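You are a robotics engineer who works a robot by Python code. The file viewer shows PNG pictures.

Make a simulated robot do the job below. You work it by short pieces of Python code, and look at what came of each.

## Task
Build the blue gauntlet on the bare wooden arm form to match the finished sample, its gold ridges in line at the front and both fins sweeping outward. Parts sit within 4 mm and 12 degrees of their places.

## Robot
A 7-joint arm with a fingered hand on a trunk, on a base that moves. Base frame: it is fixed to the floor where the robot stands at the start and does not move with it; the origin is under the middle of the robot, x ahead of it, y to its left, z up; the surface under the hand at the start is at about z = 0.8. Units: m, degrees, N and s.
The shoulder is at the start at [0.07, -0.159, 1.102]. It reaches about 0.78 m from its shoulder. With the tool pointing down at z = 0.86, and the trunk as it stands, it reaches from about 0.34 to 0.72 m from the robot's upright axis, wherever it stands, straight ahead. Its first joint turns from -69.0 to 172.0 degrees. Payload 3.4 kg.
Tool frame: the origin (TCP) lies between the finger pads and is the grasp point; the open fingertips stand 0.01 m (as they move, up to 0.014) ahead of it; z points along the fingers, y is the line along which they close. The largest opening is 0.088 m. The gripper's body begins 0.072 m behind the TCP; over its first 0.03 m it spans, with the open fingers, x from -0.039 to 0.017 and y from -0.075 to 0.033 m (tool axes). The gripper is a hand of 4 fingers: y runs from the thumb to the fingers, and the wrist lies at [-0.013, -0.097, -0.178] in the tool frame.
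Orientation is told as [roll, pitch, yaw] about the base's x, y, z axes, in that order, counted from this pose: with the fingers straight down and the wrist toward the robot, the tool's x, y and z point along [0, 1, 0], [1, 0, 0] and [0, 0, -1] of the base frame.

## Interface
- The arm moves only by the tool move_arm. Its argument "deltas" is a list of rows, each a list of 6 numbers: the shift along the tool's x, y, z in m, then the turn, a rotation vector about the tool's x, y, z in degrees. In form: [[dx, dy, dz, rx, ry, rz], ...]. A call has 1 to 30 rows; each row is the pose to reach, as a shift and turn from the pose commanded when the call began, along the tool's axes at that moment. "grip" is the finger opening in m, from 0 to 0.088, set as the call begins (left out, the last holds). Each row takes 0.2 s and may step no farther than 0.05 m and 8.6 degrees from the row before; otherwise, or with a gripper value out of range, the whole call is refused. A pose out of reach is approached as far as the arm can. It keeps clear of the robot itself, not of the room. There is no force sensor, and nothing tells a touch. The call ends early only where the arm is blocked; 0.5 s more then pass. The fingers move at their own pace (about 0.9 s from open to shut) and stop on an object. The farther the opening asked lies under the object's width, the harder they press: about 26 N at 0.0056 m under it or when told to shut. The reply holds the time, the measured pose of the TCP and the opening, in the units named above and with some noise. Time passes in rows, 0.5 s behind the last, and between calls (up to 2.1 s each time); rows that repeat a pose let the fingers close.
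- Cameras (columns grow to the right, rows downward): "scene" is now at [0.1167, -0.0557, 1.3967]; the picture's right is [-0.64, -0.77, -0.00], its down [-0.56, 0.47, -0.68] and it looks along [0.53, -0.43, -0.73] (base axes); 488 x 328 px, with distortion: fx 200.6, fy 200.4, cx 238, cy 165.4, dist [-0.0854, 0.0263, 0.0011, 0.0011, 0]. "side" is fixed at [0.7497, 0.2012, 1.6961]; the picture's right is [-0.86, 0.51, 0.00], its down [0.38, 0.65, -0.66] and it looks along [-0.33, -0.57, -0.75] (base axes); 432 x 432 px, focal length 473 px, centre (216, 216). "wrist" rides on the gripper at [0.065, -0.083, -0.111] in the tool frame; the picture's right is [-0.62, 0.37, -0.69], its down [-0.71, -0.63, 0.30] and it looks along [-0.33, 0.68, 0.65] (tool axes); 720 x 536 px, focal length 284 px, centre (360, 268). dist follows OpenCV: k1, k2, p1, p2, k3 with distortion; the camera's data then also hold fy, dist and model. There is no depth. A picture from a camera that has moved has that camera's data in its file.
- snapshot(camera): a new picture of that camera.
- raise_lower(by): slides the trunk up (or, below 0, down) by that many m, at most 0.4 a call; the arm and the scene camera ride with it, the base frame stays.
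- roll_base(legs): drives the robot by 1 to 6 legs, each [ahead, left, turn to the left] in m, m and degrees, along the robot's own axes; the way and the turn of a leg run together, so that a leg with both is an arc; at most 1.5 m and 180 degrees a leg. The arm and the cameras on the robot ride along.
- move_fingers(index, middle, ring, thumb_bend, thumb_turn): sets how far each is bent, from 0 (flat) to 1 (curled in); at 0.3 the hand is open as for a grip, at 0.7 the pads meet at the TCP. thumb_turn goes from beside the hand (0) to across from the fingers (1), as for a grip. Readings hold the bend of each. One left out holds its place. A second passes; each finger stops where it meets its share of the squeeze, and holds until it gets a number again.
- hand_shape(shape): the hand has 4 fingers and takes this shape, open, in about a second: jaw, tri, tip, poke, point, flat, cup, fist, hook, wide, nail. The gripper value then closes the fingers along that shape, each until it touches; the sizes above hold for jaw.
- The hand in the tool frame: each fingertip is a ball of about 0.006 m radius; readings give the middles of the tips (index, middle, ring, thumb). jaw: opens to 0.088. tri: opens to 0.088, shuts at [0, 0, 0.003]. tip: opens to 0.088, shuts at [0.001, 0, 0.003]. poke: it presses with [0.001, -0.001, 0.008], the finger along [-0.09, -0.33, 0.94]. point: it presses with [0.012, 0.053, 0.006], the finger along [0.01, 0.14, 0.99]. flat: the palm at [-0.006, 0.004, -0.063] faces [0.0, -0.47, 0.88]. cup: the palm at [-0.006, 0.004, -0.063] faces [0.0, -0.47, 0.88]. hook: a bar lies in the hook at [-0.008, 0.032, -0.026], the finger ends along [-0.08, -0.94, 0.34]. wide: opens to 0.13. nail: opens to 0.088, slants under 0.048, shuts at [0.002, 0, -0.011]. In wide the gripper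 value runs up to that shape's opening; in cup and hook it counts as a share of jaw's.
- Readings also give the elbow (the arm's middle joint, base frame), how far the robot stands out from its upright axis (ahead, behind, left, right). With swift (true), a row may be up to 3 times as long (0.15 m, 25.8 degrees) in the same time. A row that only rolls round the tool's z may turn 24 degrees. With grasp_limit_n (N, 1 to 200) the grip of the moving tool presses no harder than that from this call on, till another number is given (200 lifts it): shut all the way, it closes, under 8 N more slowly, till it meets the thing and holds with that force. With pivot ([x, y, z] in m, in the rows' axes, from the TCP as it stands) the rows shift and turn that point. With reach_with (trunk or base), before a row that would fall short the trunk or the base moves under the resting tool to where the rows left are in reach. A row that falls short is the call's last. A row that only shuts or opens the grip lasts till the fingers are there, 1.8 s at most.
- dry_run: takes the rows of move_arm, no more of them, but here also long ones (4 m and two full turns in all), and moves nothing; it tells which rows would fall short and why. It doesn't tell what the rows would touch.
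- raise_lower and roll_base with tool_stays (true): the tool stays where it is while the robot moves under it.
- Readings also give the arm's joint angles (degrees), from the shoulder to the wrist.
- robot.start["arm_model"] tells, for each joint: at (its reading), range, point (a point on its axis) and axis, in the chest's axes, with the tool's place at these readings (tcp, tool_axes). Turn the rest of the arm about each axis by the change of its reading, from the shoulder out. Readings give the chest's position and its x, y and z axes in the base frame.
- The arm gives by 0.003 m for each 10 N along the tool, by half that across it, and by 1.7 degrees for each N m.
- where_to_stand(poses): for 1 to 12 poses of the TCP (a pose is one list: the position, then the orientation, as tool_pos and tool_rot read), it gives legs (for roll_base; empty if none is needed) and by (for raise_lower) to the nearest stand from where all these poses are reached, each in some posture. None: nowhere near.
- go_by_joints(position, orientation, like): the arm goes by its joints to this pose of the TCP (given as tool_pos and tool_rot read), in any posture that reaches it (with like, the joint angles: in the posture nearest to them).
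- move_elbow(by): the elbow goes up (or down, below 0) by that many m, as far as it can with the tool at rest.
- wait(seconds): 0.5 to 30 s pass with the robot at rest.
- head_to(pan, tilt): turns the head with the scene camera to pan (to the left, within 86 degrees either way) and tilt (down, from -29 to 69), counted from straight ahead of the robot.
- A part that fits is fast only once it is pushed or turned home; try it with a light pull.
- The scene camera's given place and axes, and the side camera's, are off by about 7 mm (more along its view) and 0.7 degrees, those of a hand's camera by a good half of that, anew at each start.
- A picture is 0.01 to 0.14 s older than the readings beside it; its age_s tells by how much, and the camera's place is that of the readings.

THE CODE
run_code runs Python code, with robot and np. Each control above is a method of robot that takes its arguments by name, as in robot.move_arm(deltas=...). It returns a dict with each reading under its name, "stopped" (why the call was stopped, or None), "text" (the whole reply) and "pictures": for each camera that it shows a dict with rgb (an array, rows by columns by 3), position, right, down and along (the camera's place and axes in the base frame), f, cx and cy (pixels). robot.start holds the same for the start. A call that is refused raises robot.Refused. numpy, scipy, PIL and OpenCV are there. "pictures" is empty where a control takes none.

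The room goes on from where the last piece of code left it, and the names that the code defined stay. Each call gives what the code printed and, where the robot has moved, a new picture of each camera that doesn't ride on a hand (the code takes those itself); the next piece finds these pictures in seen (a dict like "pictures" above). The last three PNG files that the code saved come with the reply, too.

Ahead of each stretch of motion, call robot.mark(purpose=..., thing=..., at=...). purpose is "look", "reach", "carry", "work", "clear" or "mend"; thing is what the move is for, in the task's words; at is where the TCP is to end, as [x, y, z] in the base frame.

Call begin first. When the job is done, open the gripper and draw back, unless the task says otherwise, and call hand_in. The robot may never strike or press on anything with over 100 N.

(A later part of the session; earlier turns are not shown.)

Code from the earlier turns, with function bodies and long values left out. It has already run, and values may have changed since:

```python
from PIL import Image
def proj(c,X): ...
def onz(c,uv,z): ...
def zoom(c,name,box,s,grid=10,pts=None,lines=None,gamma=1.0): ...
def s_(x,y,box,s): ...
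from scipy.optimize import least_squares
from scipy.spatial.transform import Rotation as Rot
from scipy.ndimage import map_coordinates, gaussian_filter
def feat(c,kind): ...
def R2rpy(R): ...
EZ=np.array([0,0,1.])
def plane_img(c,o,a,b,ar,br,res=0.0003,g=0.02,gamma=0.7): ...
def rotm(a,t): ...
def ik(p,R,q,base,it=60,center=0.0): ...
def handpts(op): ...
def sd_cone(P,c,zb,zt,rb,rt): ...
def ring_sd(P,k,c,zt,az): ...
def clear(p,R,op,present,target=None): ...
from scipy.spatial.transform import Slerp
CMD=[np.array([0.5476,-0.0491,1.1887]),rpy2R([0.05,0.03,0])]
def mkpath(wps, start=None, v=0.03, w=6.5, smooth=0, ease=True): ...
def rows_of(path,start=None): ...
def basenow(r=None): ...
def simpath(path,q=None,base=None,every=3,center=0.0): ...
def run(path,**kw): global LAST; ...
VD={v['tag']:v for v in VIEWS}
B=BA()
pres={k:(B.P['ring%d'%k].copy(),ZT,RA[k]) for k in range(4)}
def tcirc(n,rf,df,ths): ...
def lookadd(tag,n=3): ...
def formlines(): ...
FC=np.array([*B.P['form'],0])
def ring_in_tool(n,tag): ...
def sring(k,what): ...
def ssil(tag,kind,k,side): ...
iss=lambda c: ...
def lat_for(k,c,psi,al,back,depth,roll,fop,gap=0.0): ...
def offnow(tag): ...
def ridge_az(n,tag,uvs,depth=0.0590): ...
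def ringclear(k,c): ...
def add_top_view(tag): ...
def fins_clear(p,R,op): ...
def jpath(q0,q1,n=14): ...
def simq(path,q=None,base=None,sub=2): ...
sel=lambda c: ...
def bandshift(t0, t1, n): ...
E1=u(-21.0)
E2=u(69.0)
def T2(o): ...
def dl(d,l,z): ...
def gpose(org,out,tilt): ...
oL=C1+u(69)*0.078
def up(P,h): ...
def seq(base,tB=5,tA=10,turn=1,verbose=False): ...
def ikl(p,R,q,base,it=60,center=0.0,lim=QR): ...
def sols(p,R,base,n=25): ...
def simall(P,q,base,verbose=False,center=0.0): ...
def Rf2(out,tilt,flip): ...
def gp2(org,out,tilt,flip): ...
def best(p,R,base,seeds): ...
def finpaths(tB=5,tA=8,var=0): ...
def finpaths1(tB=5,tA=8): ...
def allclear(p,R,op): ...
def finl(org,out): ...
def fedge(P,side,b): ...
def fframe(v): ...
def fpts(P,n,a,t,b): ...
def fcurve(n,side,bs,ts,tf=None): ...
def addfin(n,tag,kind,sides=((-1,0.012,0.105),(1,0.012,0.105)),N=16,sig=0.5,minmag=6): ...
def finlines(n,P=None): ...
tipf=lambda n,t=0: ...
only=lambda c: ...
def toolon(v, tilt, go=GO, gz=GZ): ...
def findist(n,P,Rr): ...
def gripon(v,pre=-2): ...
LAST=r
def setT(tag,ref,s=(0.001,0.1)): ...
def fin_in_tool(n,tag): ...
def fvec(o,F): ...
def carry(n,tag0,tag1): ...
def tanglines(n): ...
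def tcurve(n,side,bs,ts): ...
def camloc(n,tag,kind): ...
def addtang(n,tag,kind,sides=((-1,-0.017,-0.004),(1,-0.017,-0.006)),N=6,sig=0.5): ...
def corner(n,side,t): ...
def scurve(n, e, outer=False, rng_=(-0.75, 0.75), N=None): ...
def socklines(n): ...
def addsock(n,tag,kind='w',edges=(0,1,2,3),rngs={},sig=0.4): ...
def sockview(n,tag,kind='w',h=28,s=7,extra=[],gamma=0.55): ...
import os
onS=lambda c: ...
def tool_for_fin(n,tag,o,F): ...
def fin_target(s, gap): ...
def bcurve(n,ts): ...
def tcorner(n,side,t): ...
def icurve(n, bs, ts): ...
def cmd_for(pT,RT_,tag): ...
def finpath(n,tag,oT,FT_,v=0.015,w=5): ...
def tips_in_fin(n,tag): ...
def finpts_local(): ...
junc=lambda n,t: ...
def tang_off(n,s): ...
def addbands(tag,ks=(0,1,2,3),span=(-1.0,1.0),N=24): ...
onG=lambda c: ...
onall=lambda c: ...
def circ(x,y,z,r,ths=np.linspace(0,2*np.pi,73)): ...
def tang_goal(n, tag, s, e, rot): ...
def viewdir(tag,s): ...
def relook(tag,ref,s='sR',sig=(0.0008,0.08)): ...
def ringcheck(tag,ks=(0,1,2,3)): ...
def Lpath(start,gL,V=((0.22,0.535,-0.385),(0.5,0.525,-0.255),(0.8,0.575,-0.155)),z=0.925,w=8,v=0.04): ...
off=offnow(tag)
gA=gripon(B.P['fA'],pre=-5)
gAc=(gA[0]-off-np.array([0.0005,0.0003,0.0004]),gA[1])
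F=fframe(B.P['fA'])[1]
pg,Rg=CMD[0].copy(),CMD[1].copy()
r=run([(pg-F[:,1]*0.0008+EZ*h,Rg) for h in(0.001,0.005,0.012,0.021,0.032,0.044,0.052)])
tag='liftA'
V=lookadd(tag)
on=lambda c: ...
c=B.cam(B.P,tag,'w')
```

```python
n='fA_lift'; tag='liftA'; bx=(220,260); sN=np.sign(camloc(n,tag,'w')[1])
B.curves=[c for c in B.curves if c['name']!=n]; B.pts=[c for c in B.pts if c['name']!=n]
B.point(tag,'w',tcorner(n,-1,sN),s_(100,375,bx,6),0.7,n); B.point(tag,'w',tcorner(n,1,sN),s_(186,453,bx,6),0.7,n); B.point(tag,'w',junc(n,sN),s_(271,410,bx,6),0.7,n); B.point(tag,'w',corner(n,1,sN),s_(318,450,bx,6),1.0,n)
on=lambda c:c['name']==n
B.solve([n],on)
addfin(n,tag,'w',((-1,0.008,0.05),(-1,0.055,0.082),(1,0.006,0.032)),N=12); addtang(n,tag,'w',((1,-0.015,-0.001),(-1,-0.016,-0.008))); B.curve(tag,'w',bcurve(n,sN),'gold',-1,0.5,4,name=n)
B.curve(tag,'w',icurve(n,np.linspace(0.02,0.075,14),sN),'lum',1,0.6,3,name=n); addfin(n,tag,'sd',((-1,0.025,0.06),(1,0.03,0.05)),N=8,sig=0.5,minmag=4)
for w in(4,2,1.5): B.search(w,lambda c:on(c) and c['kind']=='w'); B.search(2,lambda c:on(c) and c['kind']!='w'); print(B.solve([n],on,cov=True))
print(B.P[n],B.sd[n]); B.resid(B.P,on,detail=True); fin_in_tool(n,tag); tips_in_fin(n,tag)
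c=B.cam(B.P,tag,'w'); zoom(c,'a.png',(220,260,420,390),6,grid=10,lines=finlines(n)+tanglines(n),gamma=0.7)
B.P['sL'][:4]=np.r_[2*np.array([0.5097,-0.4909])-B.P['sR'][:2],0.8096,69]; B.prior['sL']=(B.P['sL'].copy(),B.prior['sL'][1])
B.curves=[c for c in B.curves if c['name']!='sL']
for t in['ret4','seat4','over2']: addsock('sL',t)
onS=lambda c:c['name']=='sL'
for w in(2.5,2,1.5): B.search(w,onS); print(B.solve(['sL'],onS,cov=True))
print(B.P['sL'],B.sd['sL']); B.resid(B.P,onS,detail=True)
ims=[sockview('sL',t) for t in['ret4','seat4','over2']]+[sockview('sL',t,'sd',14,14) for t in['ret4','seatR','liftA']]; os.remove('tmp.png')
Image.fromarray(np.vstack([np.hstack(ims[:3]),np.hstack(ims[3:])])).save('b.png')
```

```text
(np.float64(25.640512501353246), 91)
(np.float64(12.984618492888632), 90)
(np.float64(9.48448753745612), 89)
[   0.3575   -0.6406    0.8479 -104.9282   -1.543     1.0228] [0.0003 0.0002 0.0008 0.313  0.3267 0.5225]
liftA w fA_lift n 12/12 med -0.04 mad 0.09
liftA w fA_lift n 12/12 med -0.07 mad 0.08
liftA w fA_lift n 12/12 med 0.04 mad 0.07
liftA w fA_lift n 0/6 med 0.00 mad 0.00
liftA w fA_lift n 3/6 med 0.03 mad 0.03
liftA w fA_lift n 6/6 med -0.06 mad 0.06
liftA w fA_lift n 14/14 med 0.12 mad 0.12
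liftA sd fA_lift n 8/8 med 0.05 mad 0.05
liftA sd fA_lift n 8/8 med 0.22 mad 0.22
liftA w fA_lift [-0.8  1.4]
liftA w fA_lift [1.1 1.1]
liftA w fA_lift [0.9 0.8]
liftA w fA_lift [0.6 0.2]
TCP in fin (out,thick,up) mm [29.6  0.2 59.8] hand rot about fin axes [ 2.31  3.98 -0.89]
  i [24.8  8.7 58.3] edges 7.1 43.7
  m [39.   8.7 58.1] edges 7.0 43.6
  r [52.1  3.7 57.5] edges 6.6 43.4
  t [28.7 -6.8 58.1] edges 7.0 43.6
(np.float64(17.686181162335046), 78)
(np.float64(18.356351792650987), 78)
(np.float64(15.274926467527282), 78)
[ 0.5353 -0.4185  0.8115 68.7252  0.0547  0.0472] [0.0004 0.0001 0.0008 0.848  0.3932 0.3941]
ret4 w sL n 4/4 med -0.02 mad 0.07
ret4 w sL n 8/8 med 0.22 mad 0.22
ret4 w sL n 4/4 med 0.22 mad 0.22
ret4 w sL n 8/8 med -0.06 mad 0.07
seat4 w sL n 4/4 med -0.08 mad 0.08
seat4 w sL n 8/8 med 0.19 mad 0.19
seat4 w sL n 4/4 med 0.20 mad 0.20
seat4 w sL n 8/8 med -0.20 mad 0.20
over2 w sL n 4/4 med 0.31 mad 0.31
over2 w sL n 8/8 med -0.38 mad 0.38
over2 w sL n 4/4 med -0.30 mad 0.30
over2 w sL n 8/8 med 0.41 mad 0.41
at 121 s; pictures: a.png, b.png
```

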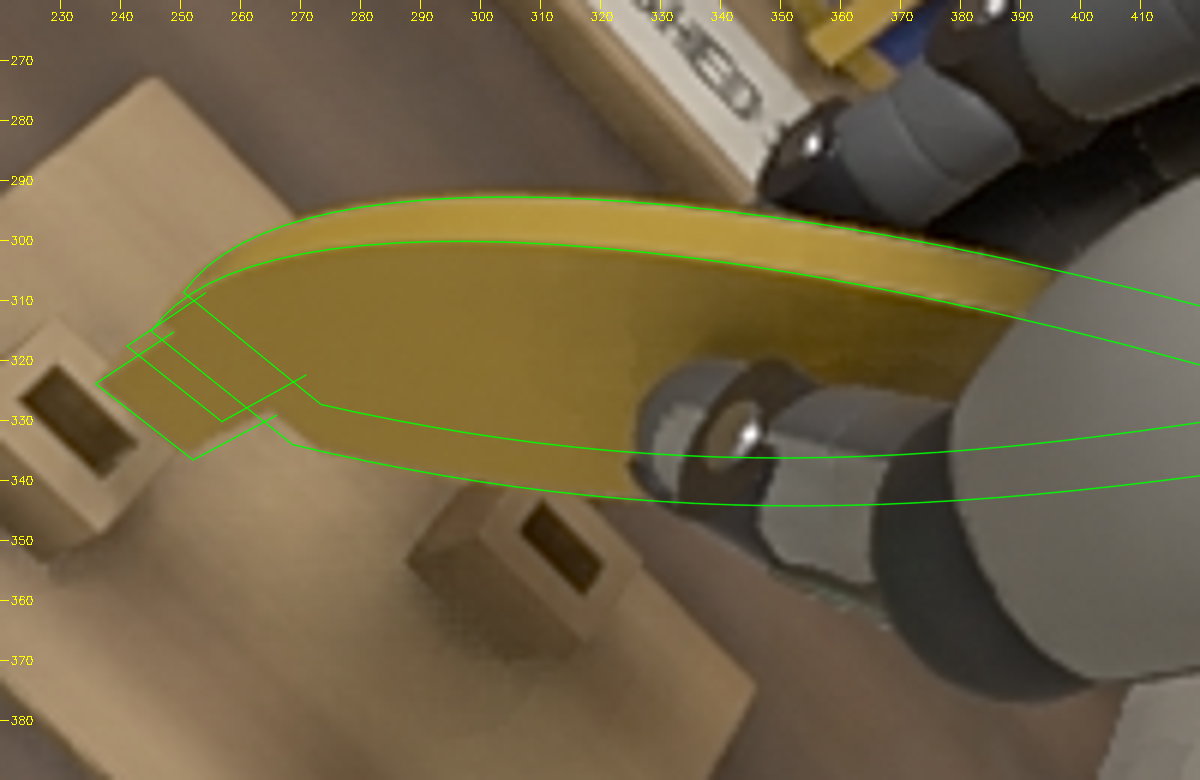

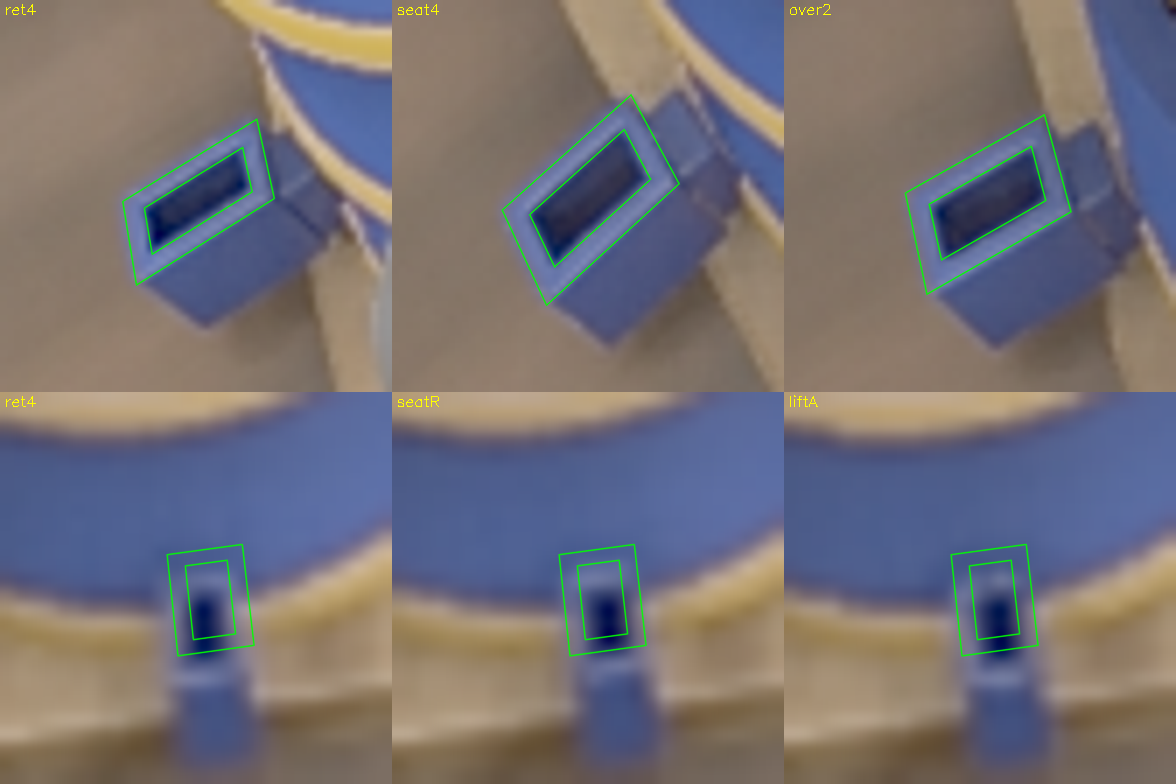

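```python
B.prior['sL']=(np.r_[B.prior['sL'][0][:2],0.8096,69,0,0],np.array([0.003,0.003,0.0003,3,0.4,0.4])); B.solve(['sL'],onS); print(B.P['sL'])
def imshift(a,b,box):
    A=feat(a,'lum')[box[1]:box[3],box[0]:box[2]]; Fb=feat(b,'lum'); yy,xx=np.mgrid[box[1]:box[3],box[0]:box[2]]
    f=lambda s:(s[2]*map_coordinates(Fb,[yy+s[1],xx+s[0]],order=3)-A).ravel()
    return least_squares(f,[0.3,0,1]).x[:2]
for t in('hovR2','seatR','preA','liftA'): print(t,imshift(VD['ret4']['sd'],VD[t]['sd'],(158,256,169,270)))
c=B.cam(B.P,'liftA','sd'); uv=proj(c,B.P['sL'][:3])[0]+imshift(VD['ret4']['sd'],VD['liftA']['sd'],(158,256,169,270))
X=onz(c,uv,0.8096); print(X-B.P['sL'][:3]); B.add('sL2',np.r_[X,70.3,0,0],[0.001,0.001,0.0006,1.5,0.4,0.4],force=True)
n='fA_lift'; tag='liftA'
gH=tang_goal(n,tag,'sL2',[-0.001,0,0.014],[0,0,0]); print(gH[0],R2rpy(gH[1]))
o0,F0=fframe(B.P[n]); pT,RT_=B.tool(B.P,tag); FT=(o0+finpts_local()@F0.T-pT)@RT_; off=offnow(tag)
def pathclear(P,verbose=False,op=0.006):
    H,Rr=handpts(op); A=np.vstack([H,FT]); Ra=np.r_[Rr,np.zeros(len(FT))]; worst=99
    for i,(p,R) in enumerate(P):
        W=A@R.T+p+off; o={}
        for k,(c_,zt,az) in pres.items():
            for nm,d in ring_sd(W,k,c_,zt,az).items(): o[nm+str(k+1)]=((d-Ra).min(),(d-Ra).argmin())
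        d=sd_cone(W,FC,0.76,1.021,0.03,0.03)[0]-Ra; o['form']=(d.min(),d.argmin())
        d,j=findist('fR',W,Ra); o['finR']=(d/1000,j)
        k=min(o,key=lambda k:o[k][0]); 
        if i<len(P)-2: worst=min(worst,o[k][0])
        if verbose: print(i,np.round([p@E1,p@E2,p[2]],3),k,round(o[k][0]*1000),np.round(A[o[k][1]],3),'lowest',round(W[:,2].min(),3))
    return round(worst*1000)
for V_ in[((0.22,0.535,-0.385),(0.5,0.525,-0.255),(0.8,0.575,-0.155)),((0.15,0.53,-0.385),(0.4,0.52,-0.25),(0.7,0.575,-0.135),(0.9,0.635,-0.125)),((0.15,0.53,-0.385),(0.36,0.525,-0.25),(0.6,0.58,-0.14),(0.85,0.645,-0.125))]:
    P,tot=Lpath((CMD[0],CMD[1]),gH,V_,z=0.912,w=7.8,v=0.035); print(len(P),round(tot),simq(P),pathclear(P))
pathclear(P,True)
```

```text
[ 0.5361 -0.4185  0.8098 68.6995  0.0253  0.0209]
hovR2 [ 0.0084 -0.0007]
seatR [ 0.8399 -0.2857]
preA [ 0.7808 -0.0515]
liftA [ 0.7787 -0.0532]
[-0.0016  0.0006 -0.0002]
[ 0.5415 -0.3939  0.9015] [  3.8315  -2.4553 159.543 ]
24 175 (array([  86.4992,   37.7037,   68.8536,   70.4145,  -59.9388,  -98.6383, -137.0373]), 16, np.float64(0.0), 8) -11
24 175 (array([  84.3309,   38.3006,   72.6767,   70.4154,  -62.3393, -100.1595, -136.1874]), 15, np.float64(0.0), 8) 2
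24 175 (array([  83.4265,   38.5113,   74.2549,   70.4158,  -63.3167, -100.7909, -135.8578]), 14, np.float64(0.0), 7) -2
0 [ 0.562 -0.485  0.908] finR 88 [ 0.006  0.019 -0.022] lowest 0.83
1 [ 0.552 -0.453  0.909] finR 76 [-0.009  0.025 -0.022] lowest 0.832
2 [ 0.542 -0.42   0.91 ] finR 75 [-0.009  0.025 -0.022] lowest 0.833
3 [ 0.534 -0.389  0.911] finR 79 [-0.026  0.021 -0.027] lowest 0.834
4 [ 0.53  -0.359  0.912] ring4 62 [-0.009  0.026 -0.032] lowest 0.834
5 [ 0.528 -0.331  0.912] ridge4 45 [-0.009  0.026 -0.035] lowest 0.834
6 [ 0.527 -0.303  0.912] ridge4 26 [-0.026  0.023 -0.044] lowest 0.834
7 [ 0.527 -0.275  0.912] ridge4 20 [-0.026  0.023 -0.04 ] lowest 0.834
8 [ 0.53  -0.25   0.912] ridge4 32 [-0.027  0.009 -0.075] lowest 0.834
9 [ 0.537 -0.228  0.912] ridge4 35 [-0.025 -0.019 -0.092] lowest 0.834
10 [ 0.546 -0.207  0.912] ring4 23 [-0.037 -0.062 -0.115] lowest 0.834
11 [ 0.556 -0.187  0.912] ring4 13 [-0.031 -0.068 -0.109] lowest 0.834
12 [ 0.566 -0.167  0.912] form 12 [-0.023 -0.089 -0.128] lowest 0.834
13 [ 0.577 -0.152  0.912] form 16 [-0.013 -0.091 -0.126] lowest 0.834
14 [ 0.588 -0.141  0.912] form 26 [-0.003 -0.089 -0.128] lowest 0.834
15 [ 0.599 -0.136  0.912] form 14 [ 0.068 -0.089 -0.117] lowest 0.834
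16 [ 0.61  -0.133  0.912] form -1 [ 0.068 -0.089 -0.117] lowest 0.834
17 [ 0.621 -0.13   0.912] form -2 [ 0.068 -0.089 -0.117] lowest 0.834
18 [ 0.632 -0.129  0.912] form 9 [ 0.068 -0.089 -0.117] lowest 0.834
19 [ 0.64  -0.132  0.911] ring4 23 [ 0.068 -0.089 -0.117] lowest 0.833
20 [ 0.644 -0.14   0.909] sock1 30 [ 0.029 -0.007  0.08 ] lowest 0.831
21 [ 0.646 -0.152  0.906] sock1 21 [ 0.029 -0.007  0.08 ] lowest 0.828
22 [ 0.646 -0.167  0.903] sock1 18 [ 0.029 -0.007  0.08 ] lowest 0.825
23 [ 0.647 -0.174  0.902] ring2 13 [ 0.032 -0.006  0.059] lowest 0.823
at 121 s; pictures: none, as the robot has not moved
```

```python
def Lpath(start,gL,V,w=7.8,v=0.035):
    y0=start[1][:,1]; y1=gL[1][:,1]; tot=(np.degrees(np.arctan2(y1[1],y1[0])-np.arctan2(y0[1],y0[0])))%360
    Rr=rotm(EZ,np.radians(-tot))@gL[1]; sl=Slerp([0,1],Rot.from_matrix([start[1],Rr]))
    W=[(dl(d,l,z),rotm(EZ,np.radians(tot*f))@sl(f).as_matrix()) for f,d,l,z in V]+[gL]
    return mkpath(W,start=start,smooth=1.5,w=w,v=v)
C=[((0.25,0.52,-0.385,0.92),(0.55,0.50,-0.26,0.93),(0.85,0.56,-0.155,0.935),(0.98,0.63,-0.15,0.92)),
   ((0.3,0.52,-0.385,0.915),(0.62,0.495,-0.27,0.92),(0.9,0.55,-0.16,0.92),(1.0,0.625,-0.15,0.912)),
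   ((0.2,0.525,-0.385,0.925),(0.48,0.51,-0.255,0.945),(0.78,0.575,-0.155,0.95),(0.95,0.635,-0.15,0.93)),
   ((0.22,0.525,-0.385,0.925),(0.5,0.505,-0.255,0.94),(0.8,0.555,-0.145,0.945),(0.96,0.63,-0.145,0.925))]
for V_ in C:
    P=Lpath((CMD[0],CMD[1]),gH,V_); s=simq(P); print(len(P),np.round(s[0]),s[1:],pathclear(P))
```

```text
25 [  85.   38.   71.   70.  -61.  -99. -137.] (16, np.float64(0.0), 9) 10
25 [  87.   38.   69.   70.  -60.  -99. -137.] (16, np.float64(0.0), 10) -1
24 [  84.   38.   74.   70.  -63. -101. -136.] (14, np.float64(0.0), 9) 21
24 [  84.   38.   73.   70.  -62. -100. -136.] (15, np.float64(0.0), 9) 19
at 121 s; pictures: none, as the robot has not moved
```

```python
V_=((0.2,0.522,-0.385,0.925),(0.47,0.503,-0.255,0.95),(0.78,0.57,-0.145,0.958),(0.96,0.638,-0.145,0.935))
P=Lpath((CMD[0],CMD[1]),gH,V_); s=simq(P); print(len(P),np.round(s[0]),s[1:],pathclear(P,True))
q=simpath(P,every=4)
print(robot.dry_run(deltas=rows_of(P))['text'])
print('at depth',clear(*tang_goal(n,tag,'sL2',[0,0,-0.02],[0,0,0]),0.03,pres))
# forearm clearance over the form
qq=np.array(LAST['joint angles']); dm=9
for p,R in P+[up(gH,-0.035)]:
    qq,e,m,J=ik(p,R,qq,basenow(),it=10); S=J[3]+np.linspace(0,1,20)[:,None]*(J[5]-J[3]); dm=min(dm,sd_cone(S,FC,0.76,1.021,0.045,0.04)[0].min())
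print('forearm axis to form',dm)
```

```text
0 [ 0.562 -0.489  0.909] finR 90 [ 0.006  0.019 -0.022] lowest 0.831
1 [ 0.552 -0.463  0.913] finR 82 [-0.009  0.025 -0.022] lowest 0.835
2 [ 0.542 -0.437  0.917] finR 79 [-0.009  0.025 -0.022] lowest 0.839
3 [ 0.533 -0.412  0.921] finR 83 [-0.026  0.02  -0.024] lowest 0.843
4 [ 0.525 -0.387  0.925] ring4 85 [-0.009  0.025 -0.022] lowest 0.847
5 [ 0.519 -0.365  0.929] ring4 74 [-0.009  0.025 -0.022] lowest 0.851
6 [ 0.516 -0.343  0.933] ridge4 62 [-0.009  0.025 -0.022] lowest 0.855
7 [ 0.513 -0.322  0.937] ridge4 50 [-0.026  0.02  -0.024] lowest 0.86
8 [ 0.51  -0.3    0.941] ridge4 44 [-0.026  0.02  -0.024] lowest 0.864
9 [ 0.507 -0.279  0.945] ridge4 49 [-0.025  0.017 -0.014] lowest 0.868
10 [ 0.508 -0.26   0.948] ridge4 58 [-0.024  0.014 -0.004] lowest 0.871
11 [ 0.513 -0.242  0.951] ring4 62 [-0.025 -0.019 -0.092] lowest 0.873
12 [ 0.521 -0.226  0.952] form 50 [-0.037 -0.062 -0.115] lowest 0.874
13 [ 0.53  -0.21   0.953] form 40 [-0.031 -0.068 -0.109] lowest 0.876
14 [ 0.54  -0.194  0.954] form 36 [-0.023 -0.073 -0.106] lowest 0.877
15 [ 0.55  -0.179  0.956] form 40 [-0.013 -0.074 -0.105] lowest 0.878
16 [ 0.559 -0.163  0.956] form 50 [ 0.068 -0.089 -0.117] lowest 0.879
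17 [ 0.571 -0.153  0.955] form 38 [ 0.068 -0.089 -0.117] lowest 0.878
18 [ 0.585 -0.147  0.952] form 32 [ 0.068 -0.089 -0.117] lowest 0.875
19 [ 0.601 -0.145  0.947] form 29 [ 0.068 -0.089 -0.117] lowest 0.87
20 [ 0.618 -0.146  0.941] form 34 [ 0.068 -0.089 -0.117] lowest 0.863
21 [ 0.631 -0.152  0.93 ] ring2 39 [ 0.029 -0.007  0.08 ] lowest 0.852
22 [ 0.643 -0.163  0.914] ring2 24 [ 0.029 -0.007  0.08 ] lowest 0.836
23 [ 0.647 -0.174  0.902] ring2 13 [ 0.032 -0.006  0.059] lowest 0.823
24 [  83.   39.   75.   70.  -64. -101. -136.] (14, np.float64(0.0), 9) 29
0 [ 0.35  -0.658  0.909] [ 78. 122.  72. 109. -70. -26. -25.] err 0.000 marg 25 elbow [ 0.02 -0.55  1.23] wrist [ 0.25 -0.67  1.08]
4 [ 0.351 -0.55   0.925] [ 83. 125.  71. 122. -66. -39. -48.] err 0.000 marg 22 elbow [ 0.01 -0.54  1.22] wrist [ 0.27 -0.61  1.1 ]
8 [ 0.368 -0.463  0.941] [ 85. 115.  74. 128. -64. -51. -60.] err 0.000 marg 15 elbow [ 0.05 -0.56  1.21] wrist [ 0.32 -0.56  1.12]
12 [ 0.405 -0.397  0.952] [ 87.  94.  76. 125. -61. -62. -70.] err 0.000 marg 19 elbow [ 0.15 -0.59  1.2 ] wrist [ 0.42 -0.5   1.13]
16 [ 0.464 -0.353  0.956] [ 88.  67.  77. 108. -55. -75. -86.] err 0.000 marg 35 elbow [ 0.28 -0.58  1.2 ] wrist [ 0.53 -0.44  1.13]
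20 [ 0.524 -0.357  0.941] [  87.   45.   77.   83.  -56.  -95. -114.] err 0.000 marg 20 elbow [ 0.37 -0.52  1.19] wrist [ 0.62 -0.4   1.11]
23 [ 0.542 -0.394  0.902] [  83.   39.   75.   70.  -64. -101. -136.] err 0.000 marg 14 elbow [ 0.39 -0.5   1.17] wrist [ 0.65 -0.41  1.07]
every row is in reach
fingertips at the last pose, as now bent (base frame): [[0.532, -0.396, 0.899], [0.537, -0.383, 0.899], [0.546, -0.371, 0.899], [0.548, -0.397, 0.899]]
at depth {'ring2': 40}
forearm axis to form 0.06906158206365935
at 121 s; pictures: scene, side
```

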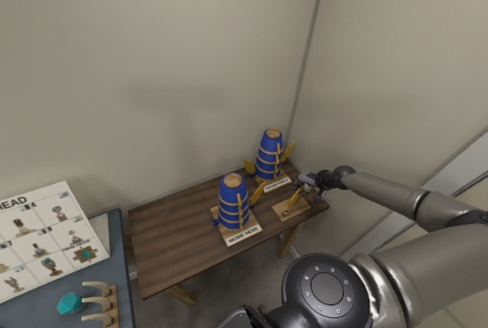

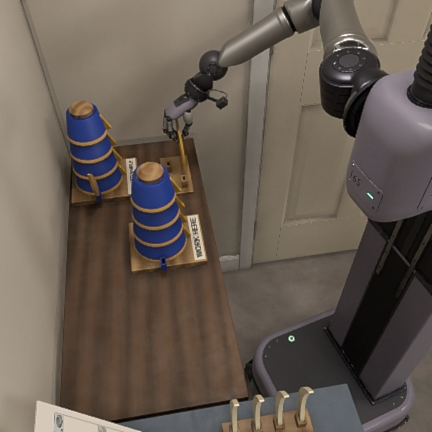

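```python
P=Lpath((CMD[0],CMD[1]),gH,V_,w=6.8,v=0.03); print(len(P),pathclear(P))
r=run(P); print(r['bend'],r['fingertips'],r['opening'])
tag='hovL'; V=lookadd(tag); V['sckey']='sc2'; B.prior['T'+tag]=(np.array([0.002,0,0.001,0,-0.15,-0.18]),np.array([0.002]*3+[0.15]*3)); B.P['T'+tag]=B.prior['T'+tag][0].copy()
addbands(tag); on=lambda c:c['tag']==tag and c['name']=='G'
for w in(7,4,2): B.search(w,on); B.solve(['T'+tag],on)
print(B.P['T'+tag]); B.resid(B.P,on,detail=True)
n='fA_hov'; B.add(n,carry('fA_lift','liftA',tag),[0.002]*3+[4,4,4],force=True); tang_off(n,'sL2')
c=B.cam(B.P,tag,'w'); zoom(c,'a.png',(200,260,400,390),6,grid=10,lines=finlines(n)+tanglines(n)+socklines('sL2'),gamma=0.6)
zoom(B.cam(B.P,tag,'sd'),'b.png',(130,190,200,280),11,grid=10,lines=finlines(n)+tanglines(n)+socklines('sL2'),gamma=0.7)
Image.fromarray(np.clip(V['w']['rgb'],0,255).astype(np.uint8)).save('c.png')
```

```text
28 30
stopped None t 127.7 pos [0.5436, -0.3947, 0.9005] err mm [ 2.1 -0.8 -1. ] deg [-0.31 -0.05 -0.03] open 0.0057 
 q [84.9, 37.7, 72.1, 70.2, -62.0, -100.1, -136.1] elbow [0.3926, -0.4907, 1.1775] chest [0.1291, -0.1473, 1.2084]
[0.69, 0.69, 0.71, 0.68, 1.0] [[0.0049, 0.0071, 0.0027], [-0.0094, 0.0086, 0.0014], [-0.0226, 0.0038, 0.0009], [0.0007, -0.0071, 0.0015]] 0.0057
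[ 0.0008 -0.0014  0.0008 -0.2491 -0.6299 -0.2041]
hovL w G n 24/24 med 0.34 mad 0.34
hovL w G n 22/24 med -0.56 mad 0.56
hovL w G n 22/24 med 0.22 mad 0.25
hovL w G n 22/24 med -0.06 mad 0.08
tang end rel. hole (out,thick,up) mm [-3.15 -3.79 13.42] rot [-0.7  0.  -0. ]
at 128 s; pictures: scene, side, a.png, b.png, c.png
```

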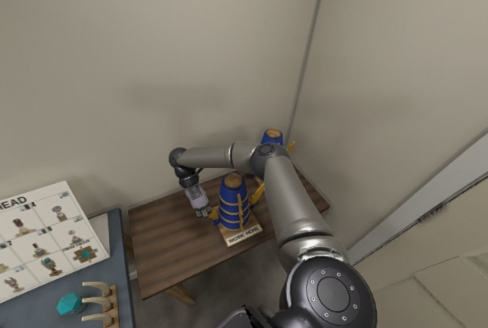

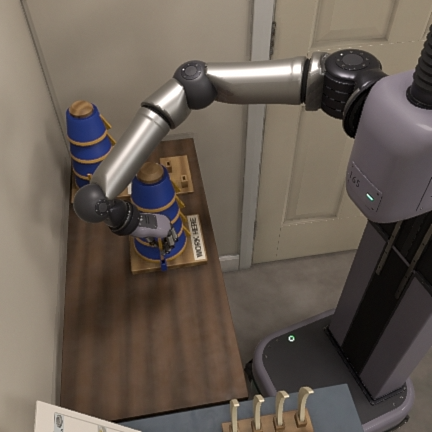

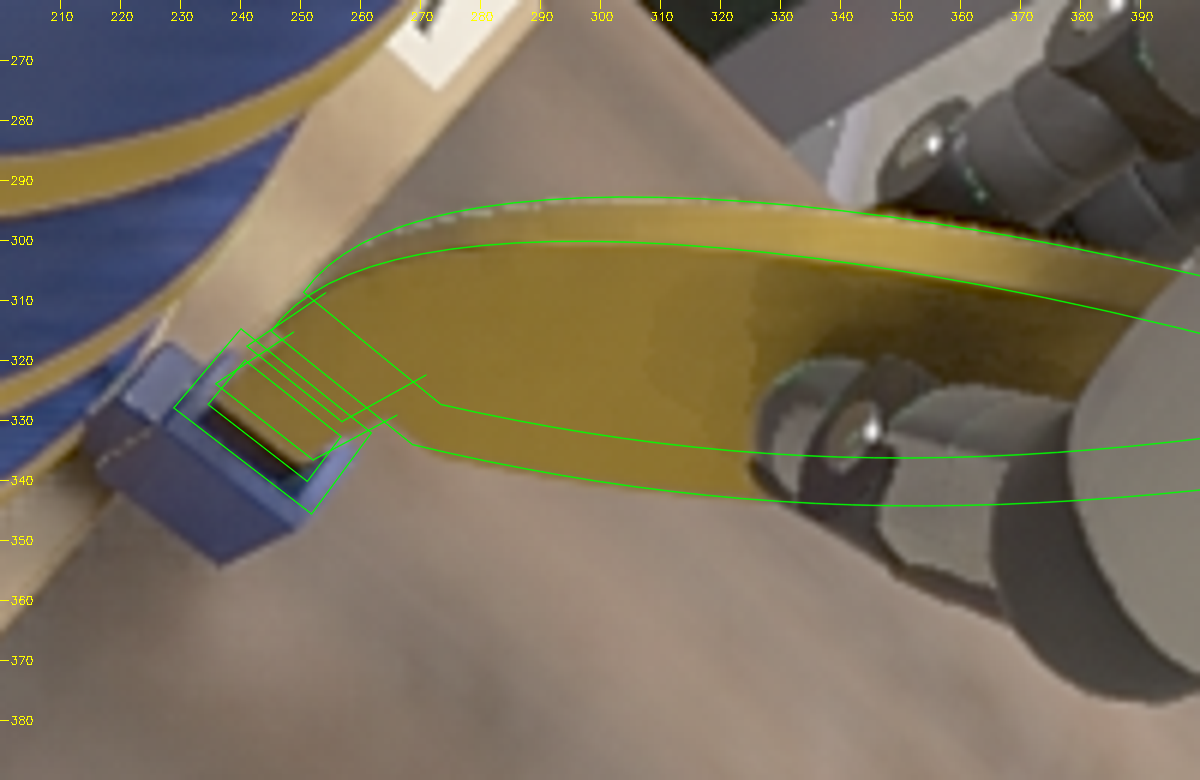

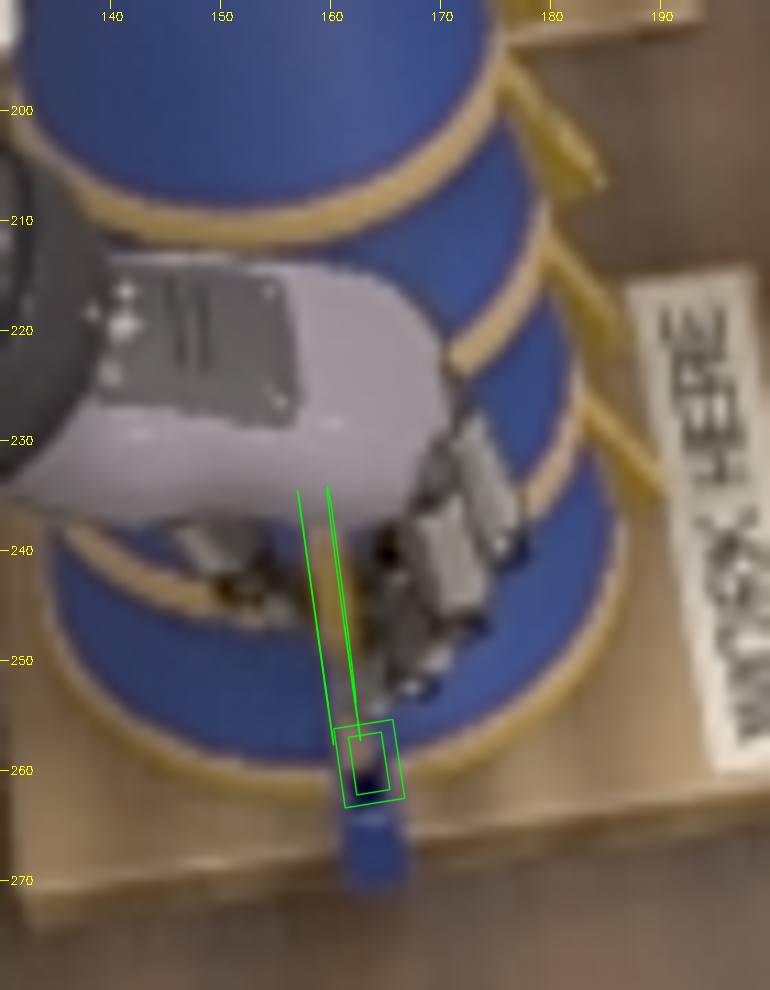

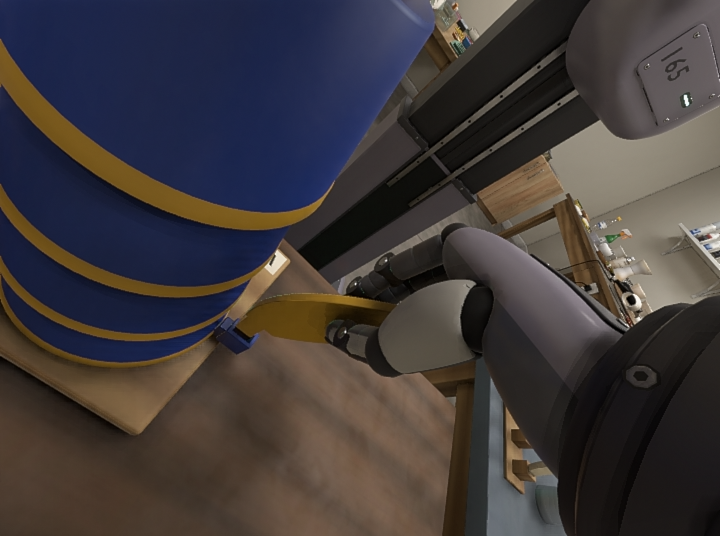

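```python
tag='hovL'
for k in range(4): B.add('H%d'%k,B.P['G%d'%k].copy(),[0.0008,0.0008,0.0006,0.4,0.4],force=True)
def addbands(tag,ks=(0,1,2,3),span=(-1.0,1.0),N=24,pre='H'):
    c=B.cam(B.P,tag,'w'); d=c['position'][:2]-FC[:2]; a0=np.arctan2(d[1],d[0])
    for k in ks:
        B.curve(tag,'w',tcirc(pre+'%d'%k,lambda P,k=k:P['shape'][2]-k*P['shape'][4],lambda P:P['shape'][3],a0+np.linspace(*span,N)),'blue',-1,0.7,10,name='G')
B.curves=[c for c in B.curves if not(c['tag']==tag)]
addbands(tag,span=(-0.9,0.9)); 
bx=(205,300); zoom(B.cam(B.P,tag,'w'),'a.png',(205,300,285,360),15,grid=5,gamma=0.6)
zoom(B.cam(B.P,tag,'sd'),'b.png',(150,240,178,275),28,grid=5,gamma=0.6)
```

```text
at 128 s; pictures: a.png, b.png
```

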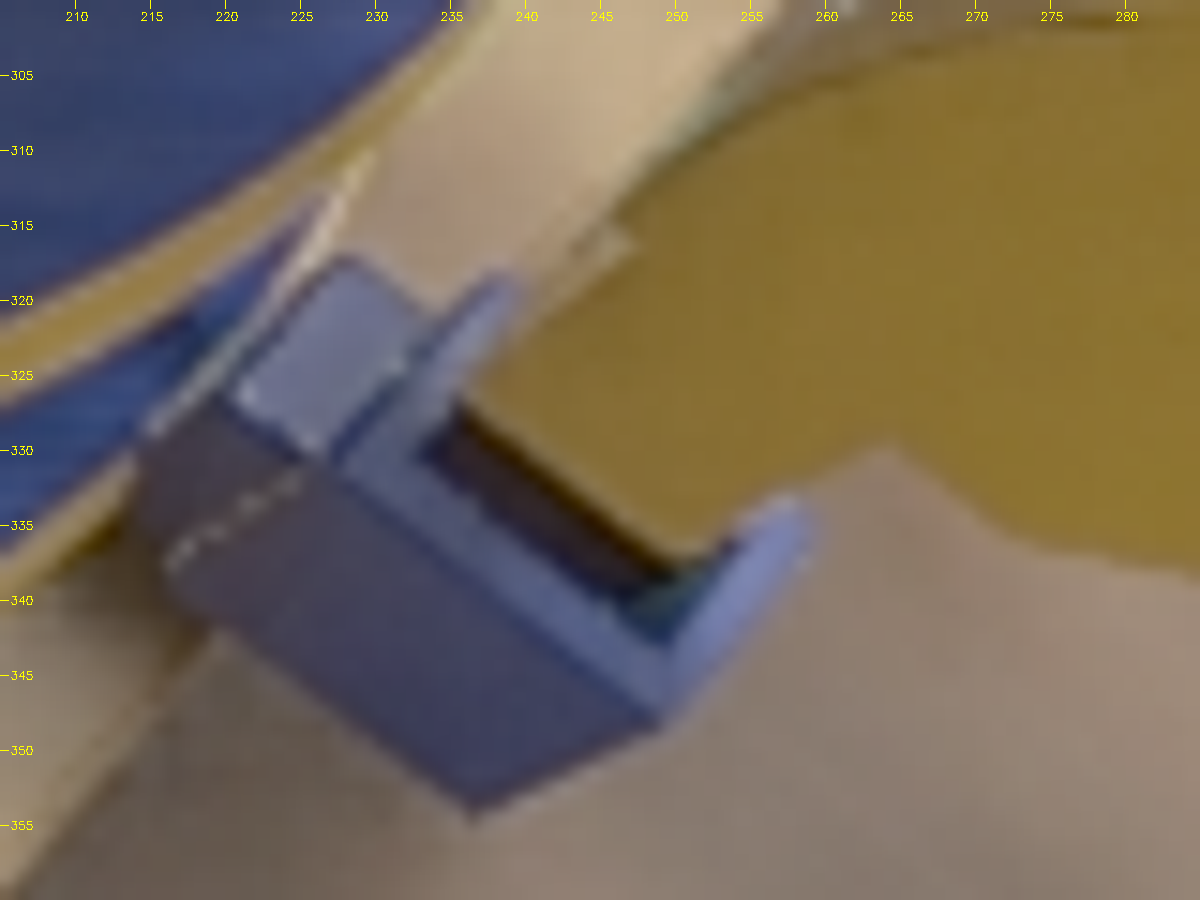

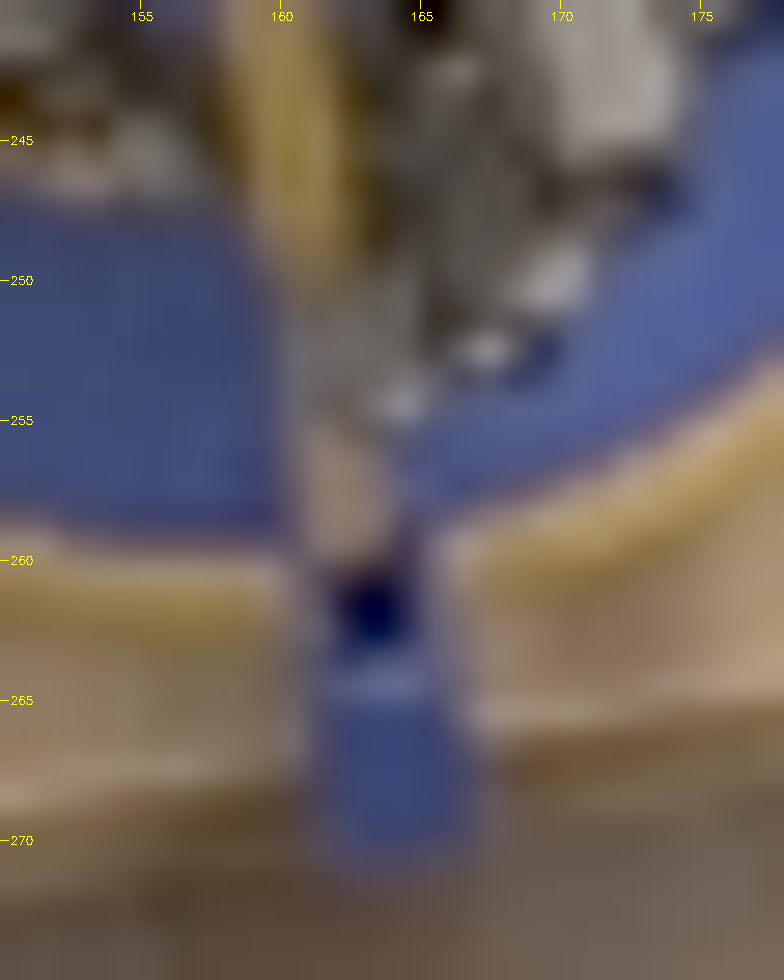

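```python
n='fA_hov'; tag='hovL'; s='sL2'; sN=np.sign(camloc(n,tag,'w')[1]); print(sN,viewdir(tag,s))
sc_=lambda s,a,t,outer=False:(lambda P:fpts(P,s,np.array([a*P['ssh'][2 if outer else 0]]),t*P['ssh'][3 if outer else 1],np.array([0.]))[0])
B.pts=[c for c in B.pts if c['tag']!=tag]
B.point(tag,'w',sc_(s,-1,sN),s_(413,458,bx,15),0.5,s); B.point(tag,'w',sc_(s,1,sN),s_(662,648,bx,15),0.5,s)
B.point(tag,'w',tcorner(n,-1,sN),s_(460,392,bx,15),0.5,n); B.point(tag,'w',tcorner(n,1,sN),s_(680,556,bx,15),0.5,n); B.point(tag,'w',junc(n,sN),s_(885,443,bx,15),0.5,n); B.point(tag,'w',corner(n,1,sN),s_(1015,542,bx,15),0.8,n)
on=lambda c:c['tag']==tag
B.search(3,on)
def rigid(n,n0,t0,t1,sig):
    v=carry(n0,t0,t1); B.prior[n]=(v,np.array(sig)); 
FR=['T'+tag,'H0','H1','H2','H3',s]
B.solve(FR,lambda c:on(c) and c['name']!=n)
addsock(s,tag,edges=(0,2,3),rngs={0:(-0.8,0.2),2:(-0.8,-0.2)})
for w in(2,1.5): B.search(w,on); print(B.solve(FR,lambda c:on(c) and c['name']!=n,cov=True))
for k in FR: print(k,B.P[k],B.sd[k])
B.add(n,carry('fA_lift','liftA',tag),[0.0007]*3+[1,1,1],force=True)
addfin(n,tag,'w',((-1,0.03,0.05),(-1,0.055,0.082),(1,0.006,0.032)),N=12); addtang(n,tag,'w',((1,-0.015,-0.001),)); B.curve(tag,'w',bcurve(n,sN),'gold',-1,0.5,4,name=n)
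onf=lambda c:c['name']==n
for w in(2,1.5): B.search(w,onf); print(B.solve([n],onf,cov=True))
B.resid(B.P,on,detail=True); fin_in_tool(n,tag); tips_in_fin(n,tag); e=tang_off(n,s); vd=viewdir(tag,s); print('on ray',1000*(e-vd*e[2]))
c=B.cam(B.P,tag,'w'); zoom(c,'a.png',(205,280,345,360),9,grid=10,lines=finlines(n)+tanglines(n)+socklines(s),gamma=0.6)
cs=B.cam(B.P,tag,'sd'); print('side px: tang end',proj(cs,fpts(B.P,n,np.array([0.009]),0,np.array([-0.012]))),'socket',proj(cs,fpts(B.P,s,np.array([0.004]),0,np.array([0.]))))
L=feat(VD[tag]['sd'],'lum'); Gd=feat(VD[tag]['sd'],'gold')
for y in(256,257,258,259): print(y,np.round(L[y,157:168]))
for y in(260,261,262): print(y,np.round(L[y,157:168]))
```

```text
-1.0 [-0.1676 -0.4218  1.    ]
(np.float64(5.826949204648638), 145)
(np.float64(5.471985064563644), 145)
ThovL [ 0.0006 -0.0013  0.0009 -0.0442 -0.1674 -0.1353] [0.0005 0.0004 0.0006 0.1324 0.1409 0.1462]
H0 [ 0.5091 -0.4902  0.8492 -0.6436 -0.113 ] [0.0005 0.0005 0.0006 0.3686 0.3671]
H1 [ 0.5092 -0.4917  0.9019 -0.6903 -0.214 ] [0.0005 0.0005 0.0006 0.368  0.3636]
H2 [ 0.5084 -0.4922  0.9545 -0.7938 -0.0958] [0.0005 0.0005 0.0005 0.3643 0.3547]
H3 [ 0.5091 -0.4918  1.0072 -0.316  -0.4221] [0.0005 0.0005 0.0005 0.3374 0.3391]
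sL2 [ 0.5362 -0.418   0.8095 69.9267  0.0083 -0.0346] [0.0005 0.0005 0.0006 0.9455 0.3999 0.397 ]
(np.float64(12.514979564206554), 61)
(np.float64(9.022757633639534), 61)
hovL w G n 24/24 med 0.02 mad 0.03
hovL w G n 23/24 med -0.01 mad 0.03
hovL w G n 23/24 med 0.01 mad 0.05
hovL w G n 23/24 med -0.01 mad 0.04
hovL w sL2 n 4/4 med -0.21 mad 0.21
hovL w sL2 n 4/4 med -0.13 mad 0.13
hovL w sL2 n 8/8 med -0.12 mad 0.19
hovL w fA_hov n 11/12 med 0.13 mad 0.13
hovL w fA_hov n 12/12 med -0.06 mad 0.06
hovL w fA_hov n 12/12 med -0.03 mad 0.03
hovL w fA_hov n 6/6 med 0.25 mad 0.25
hovL w fA_hov n 6/6 med -0.01 mad 0.07
hovL w sL2 [ 0. -0.]
hovL w sL2 [0.  0.3]
hovL w fA_hov [-1.6 -1.2]
hovL w fA_hov [0.2 0.3]
hovL w fA_hov [0.9 0.3]
hovL w fA_hov [-0.2 -0.4]
TCP in fin (out,thick,up) mm [29.3 -0.3 60.7] hand rot about fin axes [ 3.11  3.45 -1.77]
  i [24.5  7.1 58.7] edges 7.3 43.8
  m [38.9  8.1 59.2] edges 7.6 44.0
  r [52.   2.9 58.6] edges 7.3 43.8
  t [28.3 -7.3 58.9] edges 7.4 43.9
tang end rel. hole (out,thick,up) mm [-3.95 -2.25 12.94] rot [-1.   0.5  1.4]
on ray [-1.7858  3.1884  0.    ]
side px: tang end [[161.3108 255.7785]] socket [[163.0237 261.0298]]
256 [45. 40. 40. 56. 77. 75. 63. 50. 51. 54. 54.]
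257 [46. 41. 39. 51. 75. 75. 68. 59. 53. 47. 52.]
258 [38. 35. 34. 49. 75. 76. 69. 45. 52. 64. 77.]
259 [ 51.  50.  50.  50.  69.  63.  47.  32.  66. 102.  93.]
260 [89. 86. 88. 62. 42. 26. 16. 26. 62. 88. 77.]
261 [74. 72. 77. 63. 41. 10.  5. 21. 58. 72. 72.]
262 [60. 58. 59. 58. 49. 18. 10. 24. 56. 67. 79.]
at 128 s; pictures: a.png
```

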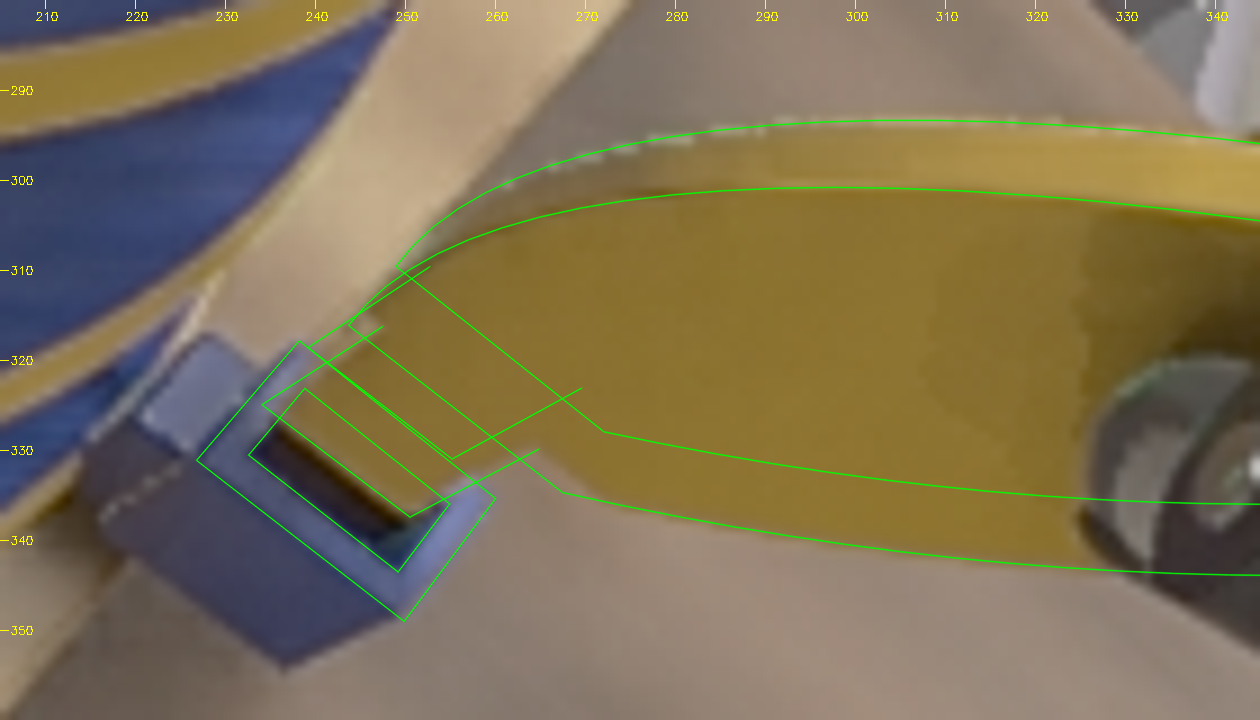

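```python
B.pts=[c for c in B.pts if not(c['tag']==tag and c['name']==n and abs(c['uv'][0]-235.67)<0.1)]; B.solve([n],onf); e=tang_off(n,s); print('on ray',1000*(e-vd*e[2]))
g=tang_goal(n,tag,s,vd*0.0055,[-1,0.8,0.5]); print(g[0]-CMD[0])
r=run(mkpath([g],v=0.004,ease=False)); print(r['bend'],r['fingertips'],r['opening'])
def relook(tag,ref,s,sig=(0.0008,0.08)):
    V=lookadd(tag); V['sckey']='sc2'; setT(tag,ref,sig)
    addbands(tag,span=(-0.9,0.9)); on=lambda c:c['tag']==tag and c['name']=='G'
    for w in(4,2): B.search(w,on); B.solve(['T'+tag],on)
    so,SF=fframe(B.P[s]); print('moved (socket axes) mm',np.round(1000*SF.T@(B.tool(B.P,tag)[0]-B.tool(B.P,ref)[0]),2),'T',B.P['T'+tag])
relook('lowL','hovL',s); tag='lowL'
B.add('fA_low',carry(n,'hovL',tag),[0.0005]*3+[0.6]*3,force=True); n='fA_low'; e=tang_off(n,s); vd=viewdir(tag,s); print('on ray',1000*(e-vd*e[2]),vd)
c=B.cam(B.P,tag,'w'); zoom(c,'a.png',(205,280,345,360),9,grid=10,lines=finlines(n)+tanglines(n)+socklines(s),gamma=0.6)
so,SF=fframe(B.P[s]); Image.fromarray(plane_img(c,so,SF[:,0],SF[:,1],(-0.014,0.014),(-0.010,0.010),res=0.000025,g=0.002,gamma=0.6)).save('b.png')
zoom(B.cam(B.P,tag,'sd'),'c.png',(150,245,178,275),28,grid=5,gamma=0.6,lines=tanglines(n)+socklines(s))
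```

```text
tang end rel. hole (out,thick,up) mm [-4.06 -2.31 13.05] rot [-1.1  0.7  1.3]
on ray [-1.8733  3.1744  0.    ]
[ 0.0016  0.0029 -0.0076]
stopped None t 129.4 pos [0.5436, -0.3906, 0.8934] err mm [ 0.5  0.4 -0.5] deg [ 0.16  0.01 -0.03] open 0.0055 
 q [84.1, 37.3, 71.9, 69.5, -61.6, -99.2, -135.9] elbow [0.3889, -0.4947, 1.1749] chest [0.1291, -0.1475, 1.2084]
[0.7, 0.69, 0.71, 0.68, 1.0] [[0.0049, 0.0071, 0.0027], [-0.0094, 0.0086, 0.0014], [-0.0226, 0.0038, 0.0009], [0.0007, -0.0071, 0.0015]] 0.0055
moved (socket axes) mm [ 2.37  1.33 -7.36] T [ 0.0004 -0.0019  0.001  -0.0943 -0.1785 -0.1352]
tang end rel. hole (out,thick,up) mm [-1.41 -0.21  5.58] rot [-0.8  0.5  0.5]
on ray [-0.4633  2.1777  0.    ] [-0.1706 -0.4288  1.    ]
at 129 s; pictures: scene, side, a.png, b.png, c.png
```

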